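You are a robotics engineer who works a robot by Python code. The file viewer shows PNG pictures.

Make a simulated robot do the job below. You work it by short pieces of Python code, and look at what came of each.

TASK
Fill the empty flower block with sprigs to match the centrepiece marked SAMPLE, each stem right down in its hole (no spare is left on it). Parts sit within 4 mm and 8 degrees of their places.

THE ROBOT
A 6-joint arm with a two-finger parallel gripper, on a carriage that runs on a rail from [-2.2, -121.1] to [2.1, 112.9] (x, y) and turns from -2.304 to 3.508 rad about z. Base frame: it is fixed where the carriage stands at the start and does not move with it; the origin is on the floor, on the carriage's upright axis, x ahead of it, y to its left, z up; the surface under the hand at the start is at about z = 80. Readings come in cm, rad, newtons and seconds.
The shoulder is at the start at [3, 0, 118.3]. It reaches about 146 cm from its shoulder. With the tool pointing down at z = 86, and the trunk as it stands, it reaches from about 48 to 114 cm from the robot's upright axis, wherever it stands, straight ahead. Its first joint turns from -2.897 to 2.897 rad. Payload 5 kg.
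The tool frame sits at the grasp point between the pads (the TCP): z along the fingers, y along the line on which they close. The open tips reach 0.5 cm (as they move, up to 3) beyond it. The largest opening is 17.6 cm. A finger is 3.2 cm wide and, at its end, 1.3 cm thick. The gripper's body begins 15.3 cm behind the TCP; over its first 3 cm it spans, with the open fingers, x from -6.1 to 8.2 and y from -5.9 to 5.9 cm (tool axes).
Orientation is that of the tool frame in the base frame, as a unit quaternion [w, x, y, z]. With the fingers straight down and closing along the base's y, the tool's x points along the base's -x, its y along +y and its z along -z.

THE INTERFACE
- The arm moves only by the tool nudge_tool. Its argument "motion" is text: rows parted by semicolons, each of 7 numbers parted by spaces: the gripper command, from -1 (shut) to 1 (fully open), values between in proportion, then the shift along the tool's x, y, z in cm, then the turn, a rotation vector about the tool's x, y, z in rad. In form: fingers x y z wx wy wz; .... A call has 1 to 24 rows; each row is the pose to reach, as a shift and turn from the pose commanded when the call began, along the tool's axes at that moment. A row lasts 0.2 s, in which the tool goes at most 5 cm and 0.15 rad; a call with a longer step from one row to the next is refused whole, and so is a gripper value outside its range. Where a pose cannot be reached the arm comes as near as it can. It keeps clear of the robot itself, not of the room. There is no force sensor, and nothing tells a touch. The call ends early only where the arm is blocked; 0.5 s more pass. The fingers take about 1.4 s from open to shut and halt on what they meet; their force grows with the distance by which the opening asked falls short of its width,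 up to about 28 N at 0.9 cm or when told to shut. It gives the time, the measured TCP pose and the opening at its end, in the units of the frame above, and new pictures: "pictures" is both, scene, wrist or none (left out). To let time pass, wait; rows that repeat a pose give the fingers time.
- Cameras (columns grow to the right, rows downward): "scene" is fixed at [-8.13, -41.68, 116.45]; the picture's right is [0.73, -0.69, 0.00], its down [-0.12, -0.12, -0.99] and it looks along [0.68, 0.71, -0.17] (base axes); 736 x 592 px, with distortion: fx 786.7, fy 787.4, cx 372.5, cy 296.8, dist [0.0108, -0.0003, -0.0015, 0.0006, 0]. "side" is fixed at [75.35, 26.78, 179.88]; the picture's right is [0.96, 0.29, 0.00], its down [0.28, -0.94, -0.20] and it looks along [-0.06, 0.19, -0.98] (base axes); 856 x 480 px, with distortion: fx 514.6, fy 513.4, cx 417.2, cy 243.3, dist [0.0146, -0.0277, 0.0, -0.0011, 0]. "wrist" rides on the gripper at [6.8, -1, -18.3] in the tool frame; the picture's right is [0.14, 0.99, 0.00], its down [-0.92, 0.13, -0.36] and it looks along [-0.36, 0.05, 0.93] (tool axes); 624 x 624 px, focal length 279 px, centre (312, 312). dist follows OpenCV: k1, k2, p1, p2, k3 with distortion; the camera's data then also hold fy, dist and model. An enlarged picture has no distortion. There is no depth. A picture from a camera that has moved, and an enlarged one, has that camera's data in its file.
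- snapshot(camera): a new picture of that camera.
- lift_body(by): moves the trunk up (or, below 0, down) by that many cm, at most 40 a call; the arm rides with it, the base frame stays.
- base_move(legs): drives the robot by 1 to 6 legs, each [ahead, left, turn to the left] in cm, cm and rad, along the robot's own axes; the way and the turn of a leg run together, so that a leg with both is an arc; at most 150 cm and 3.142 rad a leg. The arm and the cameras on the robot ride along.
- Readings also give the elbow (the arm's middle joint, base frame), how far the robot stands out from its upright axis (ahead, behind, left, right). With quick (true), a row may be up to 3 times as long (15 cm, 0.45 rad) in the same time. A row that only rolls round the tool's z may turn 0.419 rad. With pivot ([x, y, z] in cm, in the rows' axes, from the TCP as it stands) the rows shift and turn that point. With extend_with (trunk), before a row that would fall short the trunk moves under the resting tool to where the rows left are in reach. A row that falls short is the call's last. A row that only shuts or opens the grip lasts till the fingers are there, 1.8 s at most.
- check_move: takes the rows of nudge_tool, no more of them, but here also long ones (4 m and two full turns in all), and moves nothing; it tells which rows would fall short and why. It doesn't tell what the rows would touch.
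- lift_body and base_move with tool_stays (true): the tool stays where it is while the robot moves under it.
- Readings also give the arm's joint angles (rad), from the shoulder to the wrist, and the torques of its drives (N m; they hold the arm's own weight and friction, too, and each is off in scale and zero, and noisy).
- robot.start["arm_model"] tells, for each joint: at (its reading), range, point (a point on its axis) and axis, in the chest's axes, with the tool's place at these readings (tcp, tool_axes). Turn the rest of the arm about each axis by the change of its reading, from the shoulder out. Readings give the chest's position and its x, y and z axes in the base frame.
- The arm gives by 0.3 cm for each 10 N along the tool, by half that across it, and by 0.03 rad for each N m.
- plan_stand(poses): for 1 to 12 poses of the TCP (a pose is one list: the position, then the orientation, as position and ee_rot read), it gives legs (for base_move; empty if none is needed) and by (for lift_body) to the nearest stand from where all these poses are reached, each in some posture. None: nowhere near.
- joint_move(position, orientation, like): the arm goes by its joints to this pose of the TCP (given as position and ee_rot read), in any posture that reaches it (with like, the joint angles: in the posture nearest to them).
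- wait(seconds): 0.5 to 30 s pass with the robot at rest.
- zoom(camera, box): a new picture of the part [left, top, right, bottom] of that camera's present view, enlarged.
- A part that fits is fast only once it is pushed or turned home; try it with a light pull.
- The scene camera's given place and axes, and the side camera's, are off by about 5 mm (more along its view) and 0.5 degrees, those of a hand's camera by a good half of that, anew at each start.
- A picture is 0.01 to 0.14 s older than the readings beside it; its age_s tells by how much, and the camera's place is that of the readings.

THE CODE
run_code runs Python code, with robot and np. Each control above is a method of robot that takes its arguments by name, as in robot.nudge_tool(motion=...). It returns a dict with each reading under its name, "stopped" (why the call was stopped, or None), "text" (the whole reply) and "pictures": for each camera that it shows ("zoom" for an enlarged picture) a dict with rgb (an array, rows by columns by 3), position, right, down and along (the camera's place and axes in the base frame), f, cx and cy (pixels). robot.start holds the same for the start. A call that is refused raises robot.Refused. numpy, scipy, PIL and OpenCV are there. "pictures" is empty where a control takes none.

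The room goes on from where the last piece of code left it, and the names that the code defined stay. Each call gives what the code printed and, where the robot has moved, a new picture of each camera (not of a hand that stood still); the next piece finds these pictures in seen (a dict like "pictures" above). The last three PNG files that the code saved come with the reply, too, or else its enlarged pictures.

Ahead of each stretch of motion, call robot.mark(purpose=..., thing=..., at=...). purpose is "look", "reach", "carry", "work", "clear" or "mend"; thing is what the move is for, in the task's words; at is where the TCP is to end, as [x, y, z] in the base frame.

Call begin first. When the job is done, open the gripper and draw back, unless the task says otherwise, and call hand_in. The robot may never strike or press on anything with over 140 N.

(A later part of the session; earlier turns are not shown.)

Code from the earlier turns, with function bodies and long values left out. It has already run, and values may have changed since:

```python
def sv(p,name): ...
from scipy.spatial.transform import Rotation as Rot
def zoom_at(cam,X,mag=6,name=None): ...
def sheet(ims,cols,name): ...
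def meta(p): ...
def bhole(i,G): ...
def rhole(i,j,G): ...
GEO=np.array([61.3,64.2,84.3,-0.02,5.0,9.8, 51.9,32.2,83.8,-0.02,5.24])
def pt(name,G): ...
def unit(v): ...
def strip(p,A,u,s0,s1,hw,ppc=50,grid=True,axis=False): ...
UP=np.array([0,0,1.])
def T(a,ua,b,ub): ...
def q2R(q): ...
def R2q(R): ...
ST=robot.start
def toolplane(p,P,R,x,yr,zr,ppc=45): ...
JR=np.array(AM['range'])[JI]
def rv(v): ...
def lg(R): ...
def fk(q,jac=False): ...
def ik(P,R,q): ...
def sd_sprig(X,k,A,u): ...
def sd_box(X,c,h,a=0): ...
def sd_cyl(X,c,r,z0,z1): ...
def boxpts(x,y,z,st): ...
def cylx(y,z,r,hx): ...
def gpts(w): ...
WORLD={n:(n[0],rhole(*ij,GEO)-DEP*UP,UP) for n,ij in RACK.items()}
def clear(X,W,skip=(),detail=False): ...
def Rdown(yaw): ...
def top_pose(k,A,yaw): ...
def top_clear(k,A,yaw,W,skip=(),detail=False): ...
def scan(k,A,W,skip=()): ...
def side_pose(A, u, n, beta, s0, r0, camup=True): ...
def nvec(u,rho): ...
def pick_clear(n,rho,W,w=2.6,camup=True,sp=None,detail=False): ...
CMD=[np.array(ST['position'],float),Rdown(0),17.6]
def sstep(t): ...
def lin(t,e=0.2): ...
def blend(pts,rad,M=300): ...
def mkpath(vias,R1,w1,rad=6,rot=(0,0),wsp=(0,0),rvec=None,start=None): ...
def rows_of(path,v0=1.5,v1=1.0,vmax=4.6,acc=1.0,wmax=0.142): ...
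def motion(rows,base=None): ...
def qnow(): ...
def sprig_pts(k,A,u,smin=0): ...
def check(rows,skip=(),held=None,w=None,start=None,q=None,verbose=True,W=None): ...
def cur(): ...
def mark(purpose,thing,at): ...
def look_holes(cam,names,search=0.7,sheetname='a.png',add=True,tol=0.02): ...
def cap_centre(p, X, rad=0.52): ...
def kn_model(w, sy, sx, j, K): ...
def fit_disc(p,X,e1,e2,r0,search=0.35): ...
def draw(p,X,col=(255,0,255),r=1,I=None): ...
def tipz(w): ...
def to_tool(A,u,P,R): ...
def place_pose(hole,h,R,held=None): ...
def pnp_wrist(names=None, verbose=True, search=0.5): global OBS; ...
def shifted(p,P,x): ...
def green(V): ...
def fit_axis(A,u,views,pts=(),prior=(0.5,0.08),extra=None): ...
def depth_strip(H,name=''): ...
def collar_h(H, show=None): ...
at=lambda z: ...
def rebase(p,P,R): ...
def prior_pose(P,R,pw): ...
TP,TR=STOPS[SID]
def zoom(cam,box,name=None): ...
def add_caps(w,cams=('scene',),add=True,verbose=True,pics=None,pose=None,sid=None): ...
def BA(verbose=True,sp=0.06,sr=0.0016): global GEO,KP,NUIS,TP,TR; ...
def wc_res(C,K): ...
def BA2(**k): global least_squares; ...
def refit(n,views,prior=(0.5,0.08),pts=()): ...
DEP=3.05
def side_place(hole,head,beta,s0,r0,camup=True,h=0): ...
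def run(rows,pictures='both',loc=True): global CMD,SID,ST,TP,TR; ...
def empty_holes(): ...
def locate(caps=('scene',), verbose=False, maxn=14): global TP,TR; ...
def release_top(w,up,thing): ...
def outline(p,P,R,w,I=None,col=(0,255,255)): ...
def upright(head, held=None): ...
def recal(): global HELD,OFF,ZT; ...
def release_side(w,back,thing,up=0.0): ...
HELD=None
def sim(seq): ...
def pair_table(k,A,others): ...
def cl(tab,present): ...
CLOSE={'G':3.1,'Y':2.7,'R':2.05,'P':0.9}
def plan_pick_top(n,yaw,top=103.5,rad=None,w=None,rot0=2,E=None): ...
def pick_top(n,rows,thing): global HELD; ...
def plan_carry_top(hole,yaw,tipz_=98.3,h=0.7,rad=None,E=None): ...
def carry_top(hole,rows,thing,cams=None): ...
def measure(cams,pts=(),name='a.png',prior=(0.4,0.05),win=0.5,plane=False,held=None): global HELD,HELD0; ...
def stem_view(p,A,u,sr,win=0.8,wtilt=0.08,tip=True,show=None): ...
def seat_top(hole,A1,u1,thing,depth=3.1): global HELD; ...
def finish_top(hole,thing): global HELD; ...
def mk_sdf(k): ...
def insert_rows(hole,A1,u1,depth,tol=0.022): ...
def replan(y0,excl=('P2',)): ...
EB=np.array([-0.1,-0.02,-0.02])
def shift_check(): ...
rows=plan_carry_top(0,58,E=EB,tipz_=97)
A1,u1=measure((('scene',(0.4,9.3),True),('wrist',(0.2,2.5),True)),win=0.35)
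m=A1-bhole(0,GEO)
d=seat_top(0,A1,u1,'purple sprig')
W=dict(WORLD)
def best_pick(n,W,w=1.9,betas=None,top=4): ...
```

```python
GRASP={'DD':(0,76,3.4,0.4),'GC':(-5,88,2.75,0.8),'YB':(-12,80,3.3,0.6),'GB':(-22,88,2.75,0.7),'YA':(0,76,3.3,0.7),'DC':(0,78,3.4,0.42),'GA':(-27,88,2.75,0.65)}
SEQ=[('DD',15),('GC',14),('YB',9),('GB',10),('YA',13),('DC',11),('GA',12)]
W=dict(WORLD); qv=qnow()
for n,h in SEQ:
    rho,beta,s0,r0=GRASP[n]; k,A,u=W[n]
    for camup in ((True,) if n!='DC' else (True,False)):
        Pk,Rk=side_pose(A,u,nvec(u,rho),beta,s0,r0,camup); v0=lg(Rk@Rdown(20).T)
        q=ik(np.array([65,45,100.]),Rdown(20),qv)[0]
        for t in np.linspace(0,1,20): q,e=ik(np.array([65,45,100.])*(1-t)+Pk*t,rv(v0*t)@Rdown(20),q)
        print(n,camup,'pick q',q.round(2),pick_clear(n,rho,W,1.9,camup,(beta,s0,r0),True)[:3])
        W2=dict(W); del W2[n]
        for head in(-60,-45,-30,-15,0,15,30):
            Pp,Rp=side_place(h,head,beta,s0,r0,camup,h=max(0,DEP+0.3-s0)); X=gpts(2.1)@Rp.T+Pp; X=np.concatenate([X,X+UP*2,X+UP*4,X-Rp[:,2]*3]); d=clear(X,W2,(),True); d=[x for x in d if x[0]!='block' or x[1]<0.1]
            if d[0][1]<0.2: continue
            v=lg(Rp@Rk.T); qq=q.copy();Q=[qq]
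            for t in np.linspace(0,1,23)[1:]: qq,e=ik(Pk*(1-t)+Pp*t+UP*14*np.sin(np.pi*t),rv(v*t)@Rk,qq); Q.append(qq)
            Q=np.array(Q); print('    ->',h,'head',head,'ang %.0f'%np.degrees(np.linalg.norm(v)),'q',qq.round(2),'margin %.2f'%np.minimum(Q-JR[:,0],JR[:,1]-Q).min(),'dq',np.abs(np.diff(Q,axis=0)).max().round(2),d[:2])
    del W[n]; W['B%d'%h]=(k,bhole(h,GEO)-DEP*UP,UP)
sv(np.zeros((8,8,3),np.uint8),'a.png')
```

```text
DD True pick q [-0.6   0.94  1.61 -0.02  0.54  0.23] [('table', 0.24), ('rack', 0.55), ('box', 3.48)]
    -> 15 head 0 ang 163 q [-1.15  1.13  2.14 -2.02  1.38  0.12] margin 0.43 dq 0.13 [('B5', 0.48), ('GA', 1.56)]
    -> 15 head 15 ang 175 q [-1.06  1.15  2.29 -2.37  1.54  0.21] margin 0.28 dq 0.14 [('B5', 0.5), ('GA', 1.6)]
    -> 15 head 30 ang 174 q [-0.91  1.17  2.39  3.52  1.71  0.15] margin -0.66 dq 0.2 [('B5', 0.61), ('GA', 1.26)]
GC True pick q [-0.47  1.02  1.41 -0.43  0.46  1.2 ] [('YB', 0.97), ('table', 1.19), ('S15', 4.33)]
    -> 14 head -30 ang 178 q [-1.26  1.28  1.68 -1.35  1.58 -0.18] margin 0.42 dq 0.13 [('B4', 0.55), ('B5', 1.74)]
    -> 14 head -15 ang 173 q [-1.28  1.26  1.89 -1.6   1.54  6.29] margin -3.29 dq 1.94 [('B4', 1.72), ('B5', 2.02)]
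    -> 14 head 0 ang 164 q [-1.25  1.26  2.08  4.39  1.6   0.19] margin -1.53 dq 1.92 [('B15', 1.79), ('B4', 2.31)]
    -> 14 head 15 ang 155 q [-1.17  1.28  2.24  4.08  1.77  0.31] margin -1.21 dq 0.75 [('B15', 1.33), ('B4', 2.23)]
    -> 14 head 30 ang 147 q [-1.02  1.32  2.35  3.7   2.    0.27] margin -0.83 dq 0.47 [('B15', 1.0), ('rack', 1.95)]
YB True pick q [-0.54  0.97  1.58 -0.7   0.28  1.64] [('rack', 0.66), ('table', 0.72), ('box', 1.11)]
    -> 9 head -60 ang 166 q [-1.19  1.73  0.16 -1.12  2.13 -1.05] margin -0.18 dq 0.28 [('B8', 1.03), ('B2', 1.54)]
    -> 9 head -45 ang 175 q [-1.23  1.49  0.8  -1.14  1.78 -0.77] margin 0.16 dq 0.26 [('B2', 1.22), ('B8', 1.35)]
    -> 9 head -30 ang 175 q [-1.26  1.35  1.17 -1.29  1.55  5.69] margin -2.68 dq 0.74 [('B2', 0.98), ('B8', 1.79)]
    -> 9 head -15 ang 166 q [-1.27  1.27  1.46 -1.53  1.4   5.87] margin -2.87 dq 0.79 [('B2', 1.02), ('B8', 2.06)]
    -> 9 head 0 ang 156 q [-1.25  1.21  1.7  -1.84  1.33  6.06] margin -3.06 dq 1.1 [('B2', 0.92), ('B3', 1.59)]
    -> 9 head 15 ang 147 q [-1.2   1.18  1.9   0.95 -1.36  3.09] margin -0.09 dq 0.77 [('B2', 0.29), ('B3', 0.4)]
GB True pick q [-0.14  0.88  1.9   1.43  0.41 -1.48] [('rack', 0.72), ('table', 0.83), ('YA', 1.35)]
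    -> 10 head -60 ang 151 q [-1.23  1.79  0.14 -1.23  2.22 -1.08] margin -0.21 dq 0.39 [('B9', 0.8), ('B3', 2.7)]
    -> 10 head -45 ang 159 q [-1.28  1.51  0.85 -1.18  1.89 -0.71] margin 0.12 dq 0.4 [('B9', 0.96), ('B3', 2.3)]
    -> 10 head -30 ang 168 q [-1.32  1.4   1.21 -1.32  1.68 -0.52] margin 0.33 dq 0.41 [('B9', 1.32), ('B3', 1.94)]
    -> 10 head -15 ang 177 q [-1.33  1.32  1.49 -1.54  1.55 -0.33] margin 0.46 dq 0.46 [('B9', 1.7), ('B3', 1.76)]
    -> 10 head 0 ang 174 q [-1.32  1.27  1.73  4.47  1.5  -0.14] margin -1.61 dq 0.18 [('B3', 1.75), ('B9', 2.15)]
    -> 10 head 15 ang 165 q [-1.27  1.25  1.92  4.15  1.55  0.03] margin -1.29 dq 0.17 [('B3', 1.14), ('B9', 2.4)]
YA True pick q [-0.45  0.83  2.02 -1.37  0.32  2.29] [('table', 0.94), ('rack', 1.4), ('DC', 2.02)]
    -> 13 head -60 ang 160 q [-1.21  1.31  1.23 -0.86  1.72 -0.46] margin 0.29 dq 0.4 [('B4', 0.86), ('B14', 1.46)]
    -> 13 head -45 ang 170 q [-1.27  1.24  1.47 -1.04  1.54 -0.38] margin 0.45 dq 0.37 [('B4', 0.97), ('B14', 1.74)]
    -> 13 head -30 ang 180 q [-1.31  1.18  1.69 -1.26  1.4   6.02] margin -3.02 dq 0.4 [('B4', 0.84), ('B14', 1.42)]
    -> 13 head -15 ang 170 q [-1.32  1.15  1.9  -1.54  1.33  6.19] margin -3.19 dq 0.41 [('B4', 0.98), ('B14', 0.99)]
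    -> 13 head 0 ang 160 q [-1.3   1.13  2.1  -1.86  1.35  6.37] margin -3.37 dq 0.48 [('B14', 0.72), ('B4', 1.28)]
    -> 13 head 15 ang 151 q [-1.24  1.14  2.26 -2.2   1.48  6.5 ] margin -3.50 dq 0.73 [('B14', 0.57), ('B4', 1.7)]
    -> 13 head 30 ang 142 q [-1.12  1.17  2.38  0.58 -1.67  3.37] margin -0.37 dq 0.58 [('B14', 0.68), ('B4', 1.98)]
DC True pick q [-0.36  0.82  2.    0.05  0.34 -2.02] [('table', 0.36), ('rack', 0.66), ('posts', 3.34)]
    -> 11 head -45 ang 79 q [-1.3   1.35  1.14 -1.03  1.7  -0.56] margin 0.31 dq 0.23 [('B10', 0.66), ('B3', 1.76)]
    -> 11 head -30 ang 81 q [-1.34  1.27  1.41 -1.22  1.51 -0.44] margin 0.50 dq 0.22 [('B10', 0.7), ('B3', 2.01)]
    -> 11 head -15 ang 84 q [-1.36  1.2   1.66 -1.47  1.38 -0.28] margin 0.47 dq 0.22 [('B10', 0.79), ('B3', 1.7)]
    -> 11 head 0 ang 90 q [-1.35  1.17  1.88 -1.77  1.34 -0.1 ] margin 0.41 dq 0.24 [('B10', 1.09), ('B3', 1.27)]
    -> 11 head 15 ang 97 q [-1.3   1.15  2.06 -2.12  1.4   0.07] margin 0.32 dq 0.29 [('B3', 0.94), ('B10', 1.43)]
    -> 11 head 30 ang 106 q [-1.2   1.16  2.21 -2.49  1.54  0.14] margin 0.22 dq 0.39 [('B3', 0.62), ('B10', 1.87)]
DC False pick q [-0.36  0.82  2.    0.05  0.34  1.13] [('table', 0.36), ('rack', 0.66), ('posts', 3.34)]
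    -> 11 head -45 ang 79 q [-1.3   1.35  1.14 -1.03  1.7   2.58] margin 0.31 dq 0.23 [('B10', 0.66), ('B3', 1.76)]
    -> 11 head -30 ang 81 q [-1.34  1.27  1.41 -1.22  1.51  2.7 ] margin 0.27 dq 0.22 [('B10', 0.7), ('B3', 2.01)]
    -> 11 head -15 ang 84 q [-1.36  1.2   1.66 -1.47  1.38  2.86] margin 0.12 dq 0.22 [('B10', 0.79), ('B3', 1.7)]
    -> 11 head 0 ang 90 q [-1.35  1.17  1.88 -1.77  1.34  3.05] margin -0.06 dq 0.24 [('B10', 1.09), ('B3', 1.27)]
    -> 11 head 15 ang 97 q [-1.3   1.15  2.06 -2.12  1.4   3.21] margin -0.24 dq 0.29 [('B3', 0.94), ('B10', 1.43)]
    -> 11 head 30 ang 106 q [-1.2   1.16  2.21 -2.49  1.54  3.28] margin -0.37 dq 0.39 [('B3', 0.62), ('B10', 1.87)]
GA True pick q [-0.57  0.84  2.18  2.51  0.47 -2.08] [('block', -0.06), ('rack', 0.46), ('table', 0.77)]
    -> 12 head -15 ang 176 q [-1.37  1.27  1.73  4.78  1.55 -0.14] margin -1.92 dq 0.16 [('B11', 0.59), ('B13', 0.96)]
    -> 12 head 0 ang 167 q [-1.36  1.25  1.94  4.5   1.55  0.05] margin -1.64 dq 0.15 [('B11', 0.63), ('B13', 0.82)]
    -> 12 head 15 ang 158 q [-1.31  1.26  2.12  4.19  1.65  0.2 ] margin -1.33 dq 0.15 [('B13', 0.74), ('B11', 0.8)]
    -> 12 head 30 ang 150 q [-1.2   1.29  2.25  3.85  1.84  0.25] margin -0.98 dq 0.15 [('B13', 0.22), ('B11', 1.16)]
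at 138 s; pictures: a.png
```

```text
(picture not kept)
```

```python
def grasp_pose(n):
    rho,beta,s0,r0=GRASP[n]; k,A,u=WORLD[n]; return side_pose(A,u,nvec(u,rho),beta,s0,r0,True)
def hover_look(n,w):
    k,A,u=WORLD[n]; X=np.array([A+s*u for s in(0,3.4,5.6)])
    p=zoom_at('wrist',A+4.5*u,4); q=zoom_at('scene',TP+TR[:,2]*2,6)
    sheet([draw(p,X,r=2,I=outline(p,TP,TR,w)),draw(q,X,r=2,I=outline(q,TP,TR,w))],2,'a.png')
def reach_side(n,rows,thing,w=1.9):
    mark('reach',thing,grasp_pose(n)[0])
    for i in range(0,len(rows),24): run(rows[i:i+24])
    locate(('scene','side')); hover_look(n,w)
Pk,Rk=grasp_pose('DD'); Ph=Pk-Rk[:,2]*2.5-EB
rows=rows_of(mkpath([CMD[0]+UP*3,np.r_[(Pk-Rk[:,2]*18)[:2],103],Ph],Rk,1.9,rad=[(3,6),(9,9)],rot=(2,10),wsp=(3,10)),v0=2,v1=0.8,acc=0.8); check(rows,skip=('DD',))
reach_side('DD',rows,'daisy sprig')
```

```text
11 rows; hand: B0:1.9 B0:3.2 B0:5.0 B17:6.1 S11:5.9 S11:5.9 box:5.2 box:3.8 rack:2.9 rack:2.0 rack:1.9
  q end [-0.6   0.91  1.61 -0.02  0.57  0.23] limit margin [2.03 1.15 0.96 2.84 1.14 2.77] max dq [0.05 0.04 0.02 0.01 0.06 0.11]
t 140.9 stopped None pos [74.87 48.57 85.5 ] err [-0.17  0.08 -0.17] rot err [-0.    -0.004  0.002] w 1.93 tq [-1.23, -72.34, -2.21, -16.39, -0.2, -0.89, -0.24]
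locate 13 holes 4 caps; shift [-0.03 -0.06  0.02] [ 0.     0.001 -0.001] rms 0.29 | true-cmd [-0.2   0.02 -0.15] [-0.    -0.004  0.001]
at 141 s; pictures: scene, wrist, side, a.png
```

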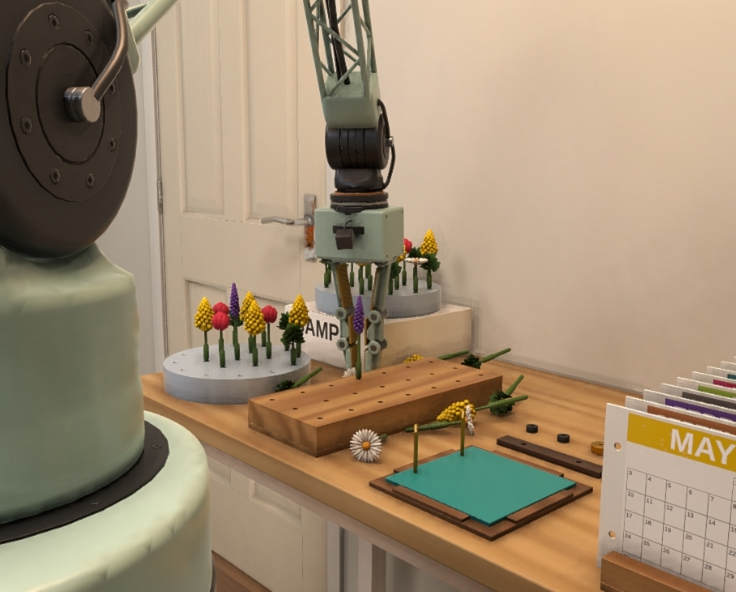

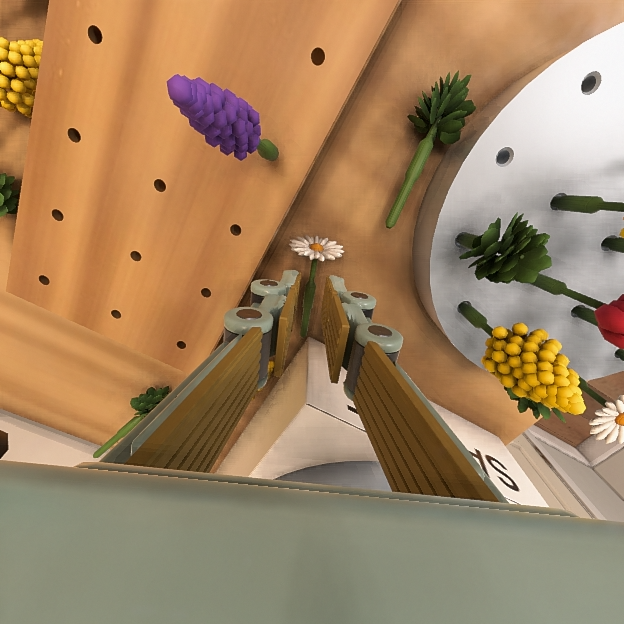

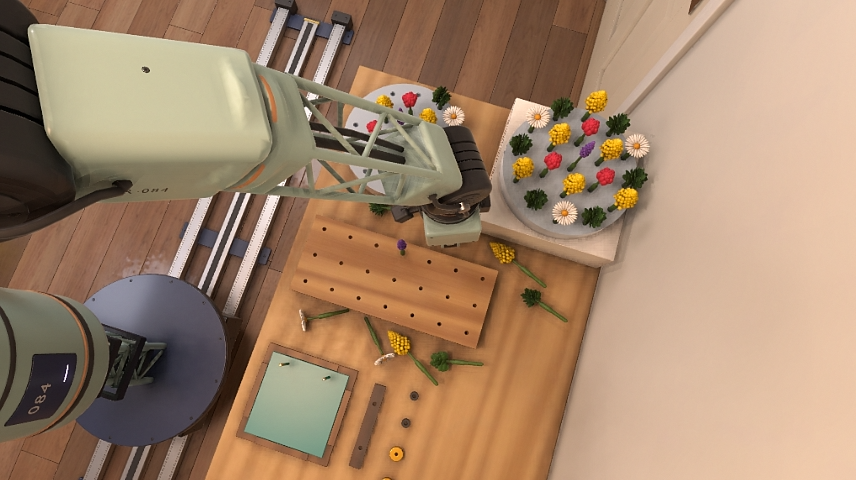

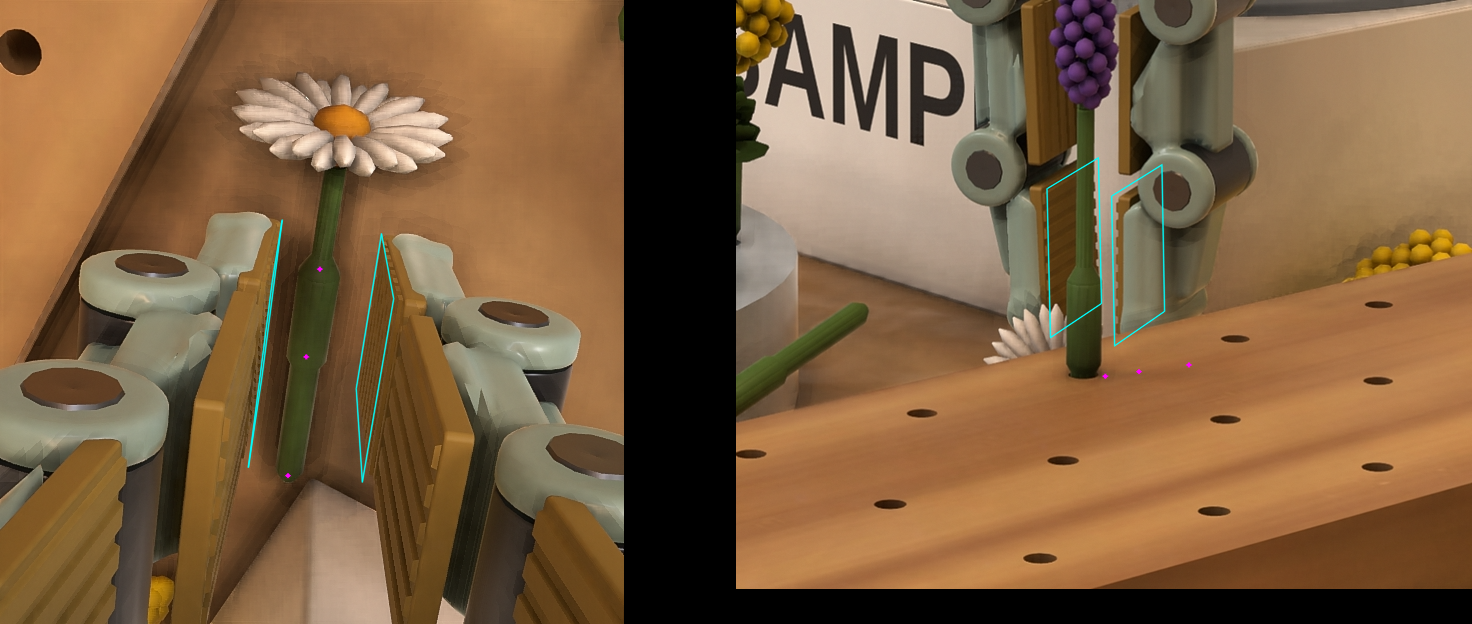

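```python
def grip_side(n,thing,shift=0.0):
    global HELD
    Pk,Rk=grasp_pose(n); E=0.6*(TP-CMD[0])+0.4*EB; Pg=Pk-E; w=CMD[2]
    rows=rows_of(mkpath([Pg+Rk[:,1]*shift],Rk,w),v0=1.2,v1=0.5,acc=0.5); check([(p+E,r,ww) for p,r,ww in rows],skip=(n,))
    mark('reach',thing,Pk); run(rows+[(Pg,Rk,0.2)]); locate(('scene','side')); hover_look(n,0.86)
    k,A,u=WORLD.pop(n); a,v=to_tool(A,u,TP,TR); print('before centring',a,v); a[1]=0; v[1]=0; HELD=(k,a,unit(v))
    assert 0.6<ST['grip_width']<1.2
grip_side('DD','daisy sprig')
def qpath(R1,P1,q1=None,start=None,q0=None):
    q0=qnow() if q0 is None else q0
    q1,e=ik(P1,R1,np.array([-1.25,1.25,1.7,-1.5,1.5,-0.2]) if q1 is None else q1); assert e<0.02
    R0_=(start or CMD)[1]; Ra=fk(q0)[1]; Rb=fk(q1)[1]; ea=lg(R0_@Ra.T); eb=lg(R1@Rb.T)
    ts=np.linspace(0,1,120); Rs=[rv(ea*(1-t)+eb*t)@fk(q0+(q1-q0)*t)[1] for t in ts]
    return Rs
def gpath(R1,long=False,start=None):
    R0_=(start or CMD)[1]; v=lg(R1@R0_.T)
    if long: v=v-2*np.pi*unit(v)
    return [rv(v*t)@R0_ for t in np.linspace(0,1,120)]
def mkpath2(vias,Rl,w1,rad=6,rot=(0,0),wsp=(0,0),start=None,e=0.1):
    P0_,R0_,w0=start or CMD; Ps,ss=blend([P0_]+list(vias),rad); L=ss[-1]
    from scipy.spatial.transform import Slerp
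    RR=Rot.from_matrix(np.array(Rl)); a=np.r_[0,np.cumsum((RR[1:]*RR[:-1].inv()).magnitude()+1e-9)]
    t=lin((ss-rot[0])/max(L-rot[0]-rot[1],1e-6),e); Rs=Slerp(a,RR)(np.clip(t*a[-1],0,a[-1])).as_matrix()
    print('turn %.0f deg, way %.0f cm'%(np.degrees(a[-1]),L))
    return Ps,Rs,w0+(w1-w0)*np.clip((ss-wsp[0])/max(L-wsp[0]-wsp[1],1e-6),0,1)
Rp=upright(0); Pp=place_pose(15,0.7,Rp)-EB
for Rl in(gpath(Rp),qpath(Rp,Pp)):
    path=mkpath2([CMD[0]+[-0.7,-0.3,21],Pp+[-1,0,16],Pp],Rl,CMD[2],rad=[(10,8),(8,7)],rot=(2,3))
    rows=rows_of(path,v0=1.2,v1=1.0,wmax=0.148); check(rows,held=HELD,w=0.86)
```

```text
3 rows; hand: rack:1.5 table:0.8 table:0.2
  q end [-0.6   0.94  1.61 -0.02  0.54  0.23] limit margin [2.26 1.12 0.95 2.84 1.45 2.77] max dq [0.   0.01 0.   0.01 0.01 0.01]
t 142.6 stopped None pos [75.12 48.49 83.3 ] err [-0.1  -0.02  0.04] rot err [-0.002 -0.002  0.   ] w 0.84 tq [-0.34, -74.41, -3.12, -17.23, -0.2, -1.0, -0.33]
locate 11 holes 4 caps; shift [-0.04 -0.   -0.03] [0. 0. 0.] rms 0.15 | true-cmd [-0.14 -0.02  0.01] [-0.001 -0.001  0.001]
before centring [-4.984  0.034  3.199] [ 0.97   0.    -0.242]
turn 163 deg, way 48 cm
23 rows; hand: table:1.3 rack:2.4 rack:3.3 box:3.8 box:4.2 box:5.3 S11:5.9 S11:5.9 S11:5.9 S11:5.9 S11:6.2 S13:6.4 S12:7.1 sblock:18.2 block:18.3 block:17.7 B5:7.8 B5:6.0 B5:4.3 B5:3.0 B5:1.8 B5:1.2 B5:1.1
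  held: box:0.4 box:0.4 box:0.3 box:0.3 box:0.9 box:2.6 P2:4.1 P2:4.3 P2:4.8 P2:5.9 S13:6.1 S13:6.1 S12:6.4 P2:7.8 B5:7.5 B5:6.1 B5:4.7 B5:3.7 B5:3.1 B5:2.6 B5:2.5 block:2.2 block:0.7
  q end [-1.15  1.07  2.17 -2.01  1.37  0.09] limit margin [1.68 0.99 0.37 0.85 0.64 2.76] max dq [0.04 0.06 0.06 0.13 0.08 0.03]
turn 167 deg, way 48 cm
24 rows; hand: table:1.3 rack:2.4 rack:3.2 box:3.9 box:4.2 box:5.2 S11:5.9 S11:5.9 S11:5.9 S11:5.9 S11:6.0 S11:6.3 S13:6.5 box:17.6 block:18.5 block:18.3 block:17.6 B5:7.5 B5:5.8 B5:4.2 B5:3.0 B5:1.7 B5:1.2 B5:1.1
  held: box:0.4 box:0.4 box:0.3 box:0.5 box:0.9 box:2.0 box:3.6 P2:4.0 P2:4.8 P2:6.0 S12:6.0 S13:6.1 S12:6.2 P2:7.5 P2:8.2 B5:7.4 B5:6.2 B5:5.2 B5:4.3 B5:3.6 B5:2.9 B5:2.6 block:2.2 block:0.7
  q end [-1.15  1.07  2.17 -2.01  1.37  0.09] limit margin [1.68 0.99 0.37 0.85 0.64 2.68] max dq [0.05 0.05 0.08 0.17 0.14 0.07]
at 143 s; pictures: scene, wrist, side, a.png
```

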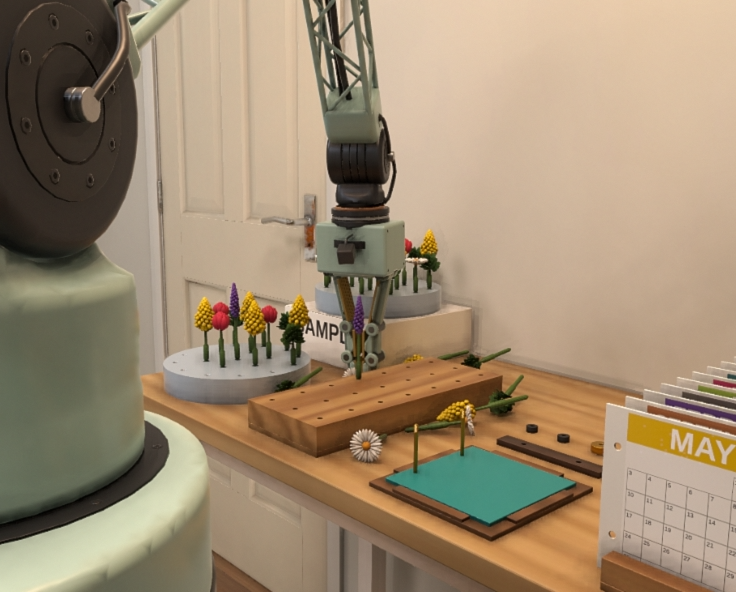

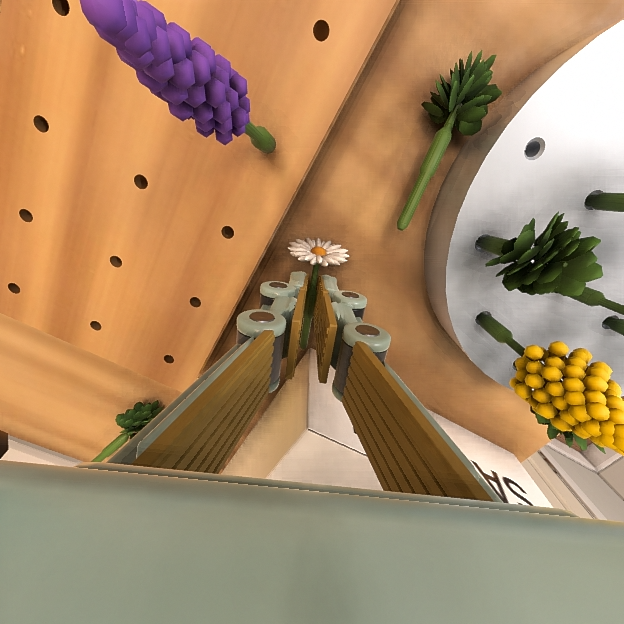

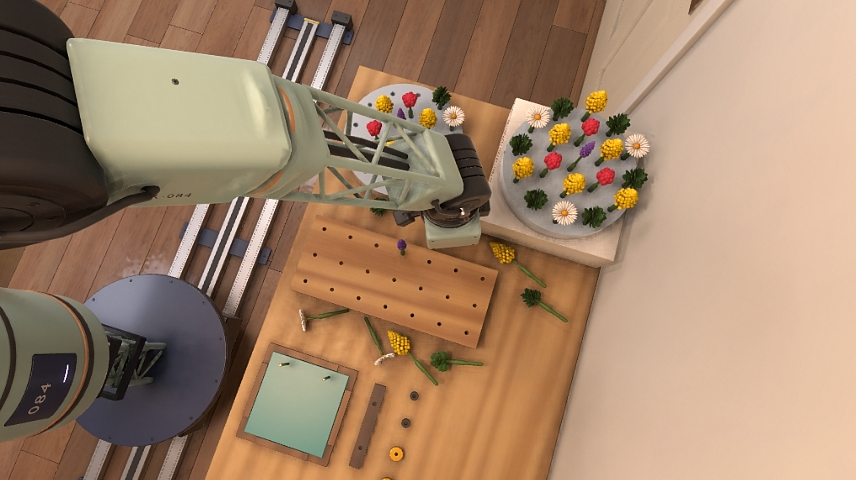

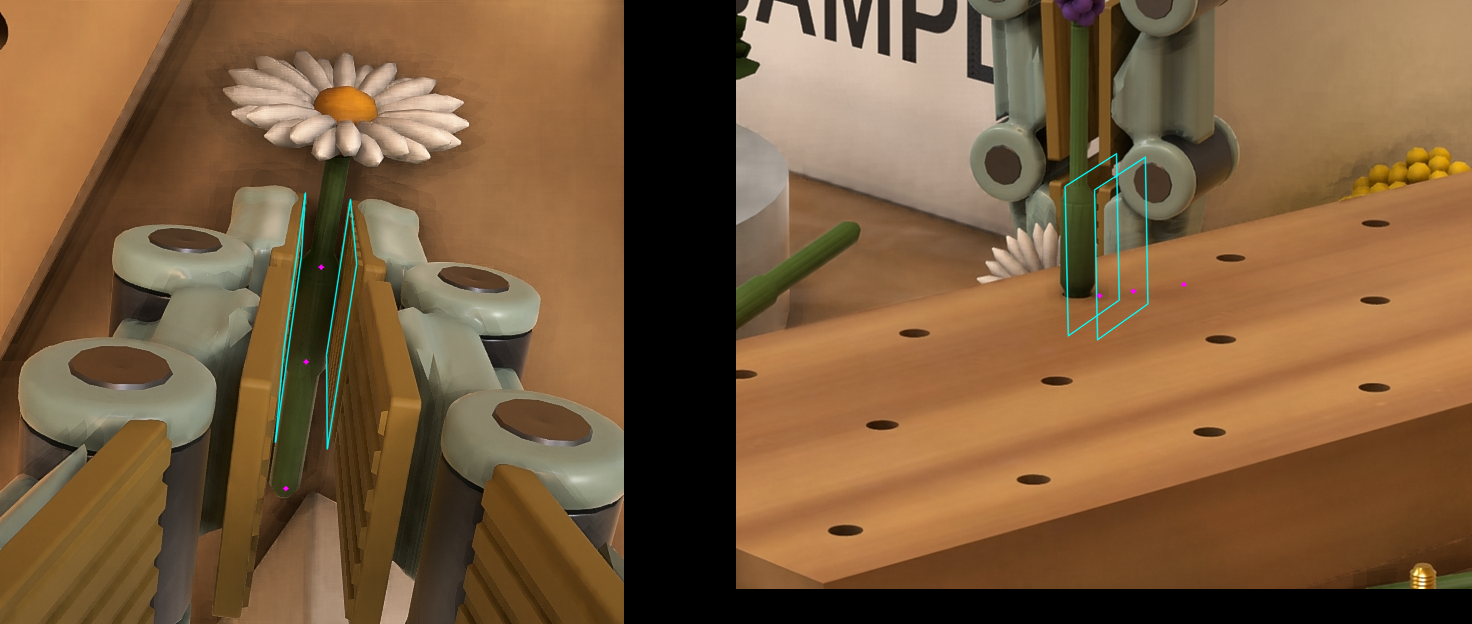

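```python
path=mkpath2([CMD[0]+[-3.2,-0.6,21],Pp+[-1,-2.5,16],Pp],gpath(Rp),CMD[2],rad=[(10,8),(8,7)],rot=(2.5,3.5))
rows=rows_of(path,v0=1.2,v1=0.9,wmax=0.147); check(rows,held=HELD,w=0.86)
assert len(rows)<=24
def carry_side(hole,rows,thing,sr=(0.4,2.8)):
    mark('carry',thing,rows[-1][0]-UP*3.5)
    for part in (rows if isinstance(rows[0],list) else [rows]): run(part)
    locate(('side','scene'))
    A=TP+TR@HELD[1];u=TR@HELD[2]; ims=[]
    for c in('wrist','scene','side'):
        p=zoom_at(c,A+3*u,6); I=draw(p,np.array([A,bhole(hole,GEO)]),r=2); h,w=I.shape[:2]; ims.append(I[max(0,h//2-240):h//2+240,w//2-200:w//2+200])
    sheet(ims,3,'b.png')
    A1,u1=measure((('scene',sr,True),('wrist',sr,True)),plane=True,win=0.35); print('miss',A1-bhole(hole,GEO)); return A1,u1
A1,u1=carry_side(15,rows,'daisy sprig')
```

```text
turn 163 deg, way 46 cm
24 rows; hand: table:1.2 rack:2.4 rack:3.1 box:4.5 box:4.9 P2:5.6 P2:5.3 P2:5.2 P2:5.1 P2:5.2 P2:5.8 S11:6.2 S12:6.9 box:18.4 block:18.5 block:18.1 block:17.1 B5:8.1 B5:6.5 B5:5.0 B5:3.8 B5:2.1 B5:1.4 B5:1.1
  held: box:0.4 box:0.5 box:0.8 box:1.1 box:1.6 box:2.8 P2:2.9 P2:2.8 P2:2.9 P2:4.0 P2:5.4 S13:6.1 S12:6.3 P2:6.8 P2:7.4 B5:7.9 B5:6.8 B5:5.7 B5:4.9 B5:4.2 B5:3.6 B16:3.1 block:2.1 block:0.7
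  q end [-1.15  1.07  2.17 -2.01  1.37  0.09] limit margin [1.69 0.99 0.36 0.85 0.64 2.75] max dq [0.04 0.06 0.06 0.12 0.08 0.03]
t 147.9 stopped None pos [59.24 53.97 90.24] err [-0.16 -0.02 -0.09] rot err [ 0.    -0.004  0.001] w 0.84 tq [0.16, -63.91, -2.1, -3.37, 0.18, 2.42, -0.17]
locate 14 holes 4 caps; shift [0.01 0.03 0.01] [ 0.001 -0.002  0.001] rms 0.11 | true-cmd [-0.15  0.01 -0.08] [ 0.001 -0.005  0.002]
   scene off -0.10 slope -0.009 shift -0.02 tip -0.06 score 3.56
   wrist off -0.05 slope -0.000 shift 0.00 tip -0.06 score 4.37
   fit resid [ 0.2  0.1  0.5 -0.3  0.8 -0.6 -0.8 -0.4]
   tip [61.123 54.066 84.602] axis [-0.023 -0.01   1.   ] in hand (array([-5.04 , -0.063,  3.154]), array([ 0.966,  0.009, -0.259]))
miss [-0.078  0.098  0.605]
at 148 s; pictures: scene, wrist, side, b.png, a.png
```

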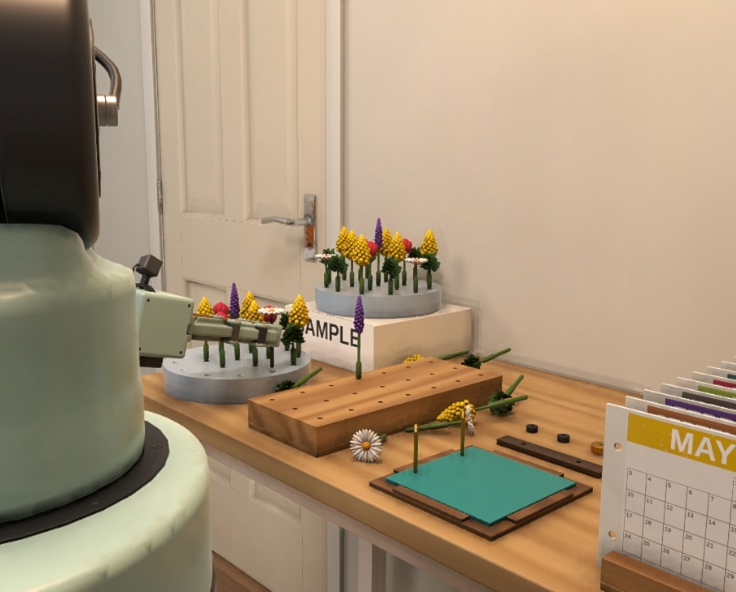

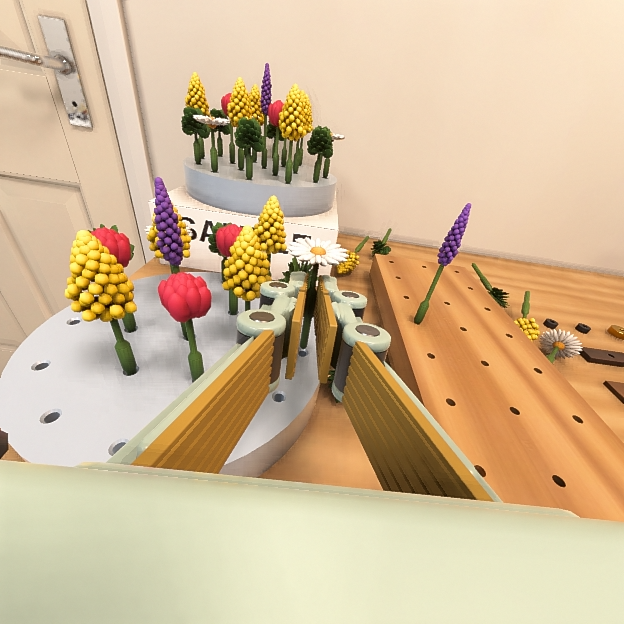

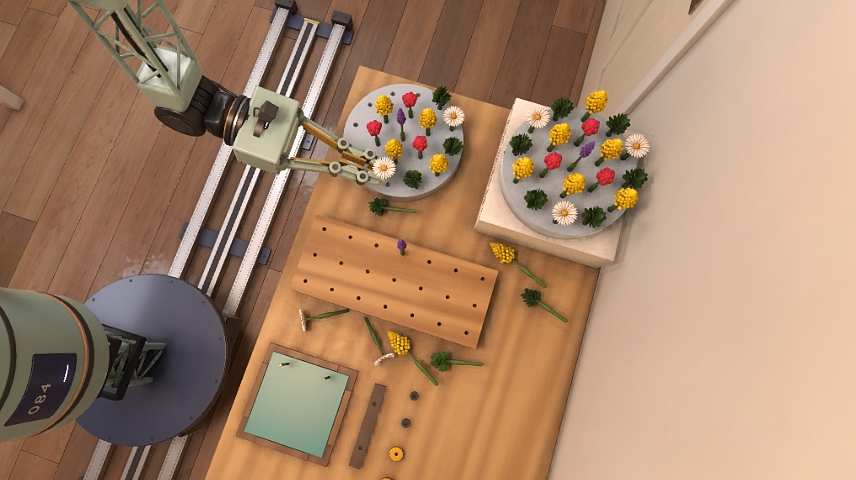

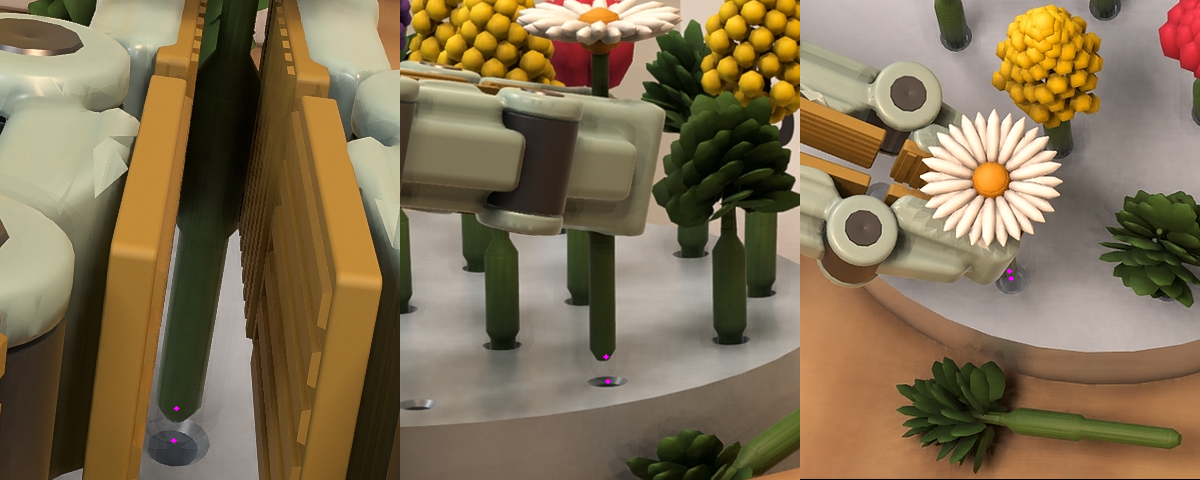

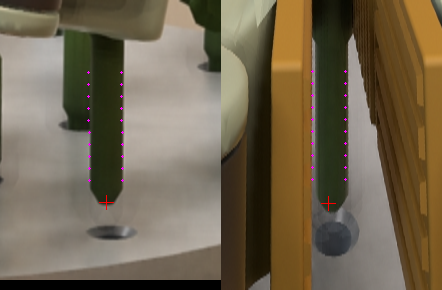

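```python
def seat_side(hole,A1,u1,depth,thing,tol=0.035):
    rows=insert_rows(hole,A1,u1,depth,tol); check(rows,w=0.86)
    mark('carry',thing,rows[-1][0]); run(rows)
    sv(zoom_at('scene',bhole(hole,GEO)+3*UP,6),'b.png')
seat_side(15,A1+[0,-0.03,0],u1,3.0,'daisy sprig')
def ik_pick(n):
    Pk,Rk=grasp_pose(n); v0=lg(Rk@Rdown(20).T); S=np.array([65,45,100.]); q=ik(S,Rdown(20),np.array([-.6,.7,1.9,0,.55,.25]))[0]
    for t in np.linspace(0,1,20): q,e=ik(S*(1-t)+Pk*t,rv(v0*t)@Rdown(20),q)
    return q
def cut(path,f):
    i=int(f*(len(path[0])-1)); return tuple(a[:i+1] for a in path),tuple(a[i:] for a in path)
def plan_next(n,mode='g',back=6,top=103,w=1.9,hov=2.5,via=None,rot=(4.5,5),rad=None):
    P,R,_=CMD; st=(P,R,2.0); Pk,Rk=grasp_pose(n); Ph=Pk-Rk[:,2]*hov-EB
    Rl={'g':lambda:gpath(Rk),'l':lambda:gpath(Rk,True),'q':lambda:qpath(Rk,Ph,ik_pick(n))}[mode]()
    B=P-R[:,2]*back; up=Pk-Rk[:,2]*(top-Pk[2])/-Rk[2,2]
    path=mkpath2([B,np.r_[B[:2],top]]+(via or [])+[up,Ph],Rl,w,rad=rad or [(2.5,4),(8,12)]+[8]*len(via or [])+[(12,9)],rot=rot,start=st,wsp=(6,10))
    return path
def split_rows(path,nmax=24,fmin=0.06,**k):
    for f in np.arange(fmin,0.6,0.01):
        a,b=cut(path,f); rb=rows_of(b,v0=2.2,v1=0.8,acc=0.9,wmax=0.147)
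        if len(rb)<=nmax: return rows_of(a,v0=1.2,v1=2.2,wmax=0.147),rb
WORLD['B15']=('D',bhole(15,GEO)-DEP*UP,UP)
for mode in 'glq':
    ra,rb=split_rows(plan_next('GC',mode)); print(mode,len(ra),len(rb)); check(ra+rb,skip=('GC',),start=(CMD[0],CMD[1],2.0))
```

```text
7 rows; hand: B5:1.1 B5:1.1 B5:1.1 B5:1.2 B5:1.3 block:0.9 block:0.5
  q end [-1.15  1.13  2.14 -2.02  1.38  0.12] limit margin [1.71 0.93 0.4  0.84 0.63 2.88] max dq [0.01 0.01 0.01 0.   0.   0.01]
t 149.6 stopped None pos [59.41 53.86 86.72] err [-0.06 -0.06 -0.01] rot err [ 0.004 -0.004  0.002] w 0.89 tq [1.94, -64.3, -2.64, -2.17, 1.19, 1.87, -0.32]
turn 163 deg, way 69 cm
g 2 24
26 rows; hand: B15:0.5 block:1.2 B15:1.4 B15:2.8 B15:3.9 B4:5.0 B5:6.1 B5:6.4 B5:7.0 B5:8.0 P2:7.4 S13:6.1 P2:5.8 P2:5.4 P2:5.8 S15:5.9 S15:6.0 S15:5.9 S15:5.9 S15:5.9 S15:5.9 S15:5.9 DC:5.9 YB:3.5 YB:1.8 YB:1.1
  q end [-0.47  0.98  1.43 -3.56 -0.47 -1.95] limit margin [ 1.63  0.93  0.13 -0.7   0.62  1.05] max dq [0.08 0.07 0.09 0.47 0.15 0.61]
turn 197 deg, way 69 cm
l 6 24
30 rows; hand: B15:0.5 block:1.1 B15:1.2 B15:2.7 B15:3.5 B4:4.7 B5:5.5 B5:6.2 B5:7.2 B0:8.1 B0:8.2 B0:7.6 S12:6.3 P2:5.5 P2:5.3 P2:5.5 S11:6.0 S11:6.0 S11:6.0 S11:5.9 S11:5.9 S11:5.9 S7:5.9 S7:5.9 S7:5.9 DC:5.9 DC:5.9 YB:3.6 YB:1.8 YB:1.1
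  q end [-0.47  0.98  1.43 -0.42  0.47  1.2 ] limit margin [1.6  0.93 0.37 0.84 0.62 1.81] max dq [0.04 0.05 0.05 0.09 0.09 0.06]
turn 199 deg, way 69 cm
q 6 24
30 rows; hand: B15:0.5 block:1.2 B15:1.4 B15:2.9 B15:3.7 B4:5.1 B5:5.7 B5:6.3 B5:7.3 B0:8.1 B0:7.7 B0:6.3 B0:6.2 P2:5.4 P2:5.2 P2:5.4 S11:5.9 S11:5.9 S11:6.0 S11:5.9 S11:5.9 S11:5.9 S7:5.9 S7:5.9 S7:5.9 DC:5.9 DC:5.9 YB:3.6 YB:1.8 YB:1.1
  q end [-0.47  0.98  1.43 -0.42  0.47  1.2 ] limit margin [1.6  0.93 0.37 0.84 0.62 1.81] max dq [0.04 0.06 0.05 0.12 0.1  0.1 ]
at 150 s; pictures: scene, wrist, side, b.png
```

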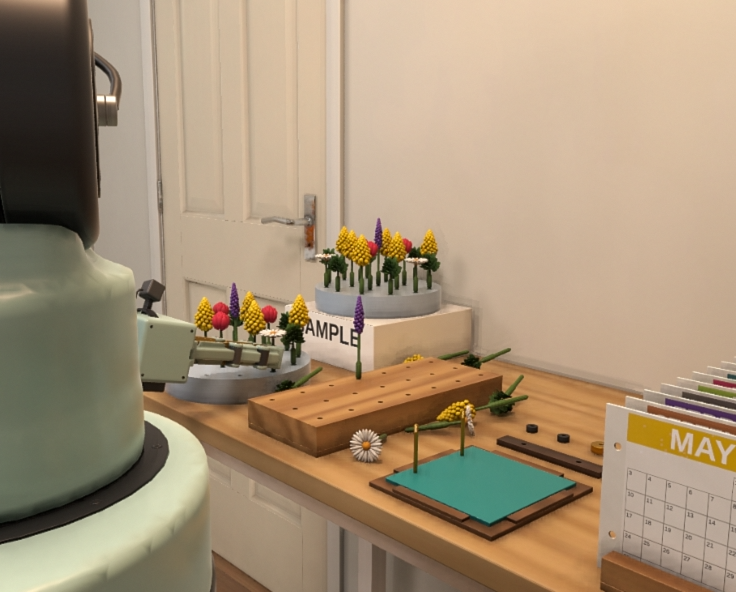

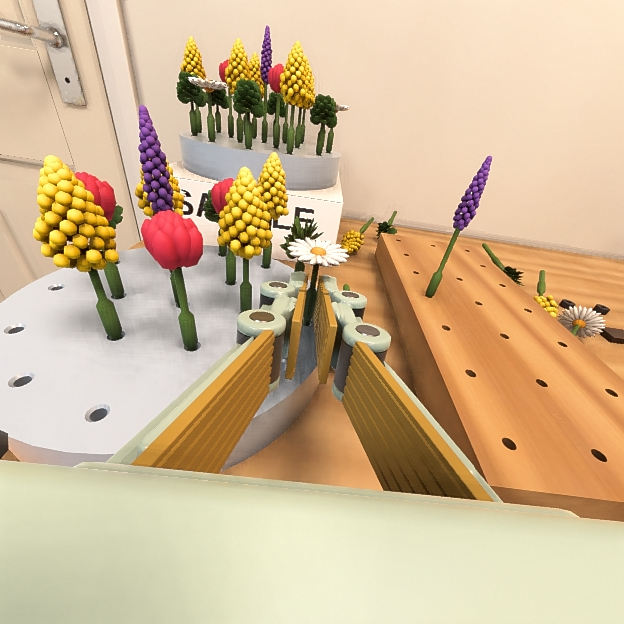

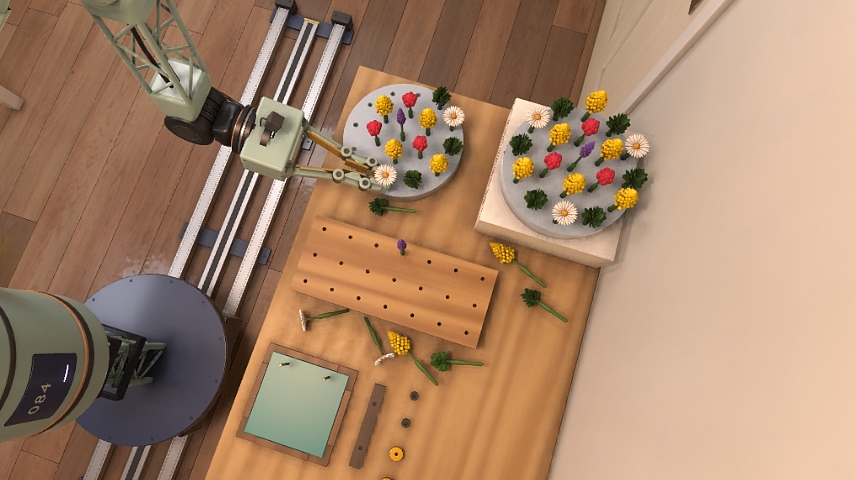

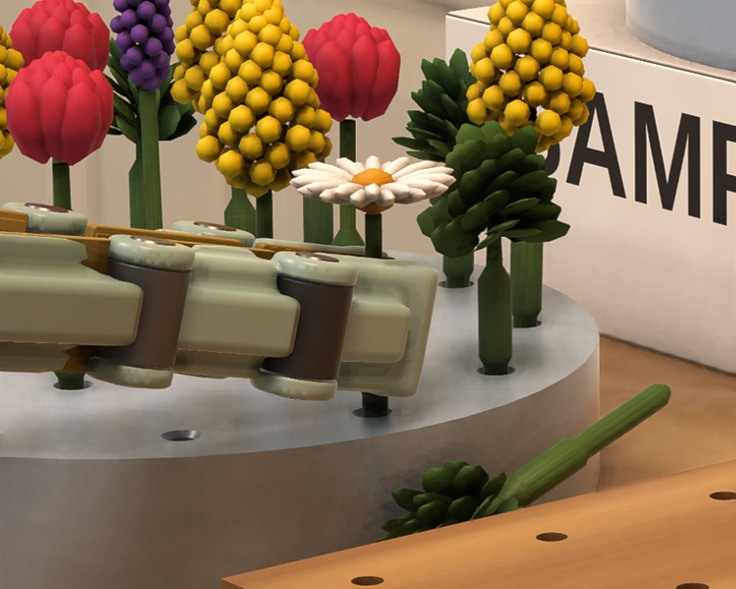

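```python
def go_next(n,ra,rb,hole,thing_prev,thing,w=1.9):
    global HELD
    P,R,_=CMD; mark('clear',thing_prev,ra[-1][0]); run([(P,R,2.0)]+ra); HELD=None
    c=collar_h(bhole(hole,GEO)); print('depth',c); p=zoom_at('scene',bhole(hole,GEO)+4*UP,6); sv(p,'b.png')
    assert c[0][2]<-2.9
    reach_side(n,rb,thing,w)
ra,rb=split_rows(plan_next('GC','l'))
go_next('GC',ra,rb,15,'daisy sprig','green sprig')
```

```text
turn 197 deg, way 69 cm
t 151.7 stopped None pos [53.67 53.83 96.48] err [-0.05 -0.08 -0.2 ] rot err [-0.001  0.002  0.002] w 1.95 tq [-1.75, -66.99, -2.53, -5.37, -0.48, 2.17, -0.19]
depth (array([ 0.117,  0.023, -3.057]), np.float64(0.156))
t 157.0 stopped None pos [95.14 40.13 87.27] err [-0.04 -0.04  0.35] rot err [0.001 0.001 0.   ] w 1.95 tq [1.21, -75.71, -3.19, -20.98, -0.78, -1.54, -0.25]
locate 3 holes 0 caps; shift [-0.1  -0.01  0.  ] [-0.  0.  0.] rms 0.06 | true-cmd [-0.14 -0.05  0.36] [0.001 0.001 0.001]
at 157 s; pictures: scene, wrist, side, b.png, a.png
```

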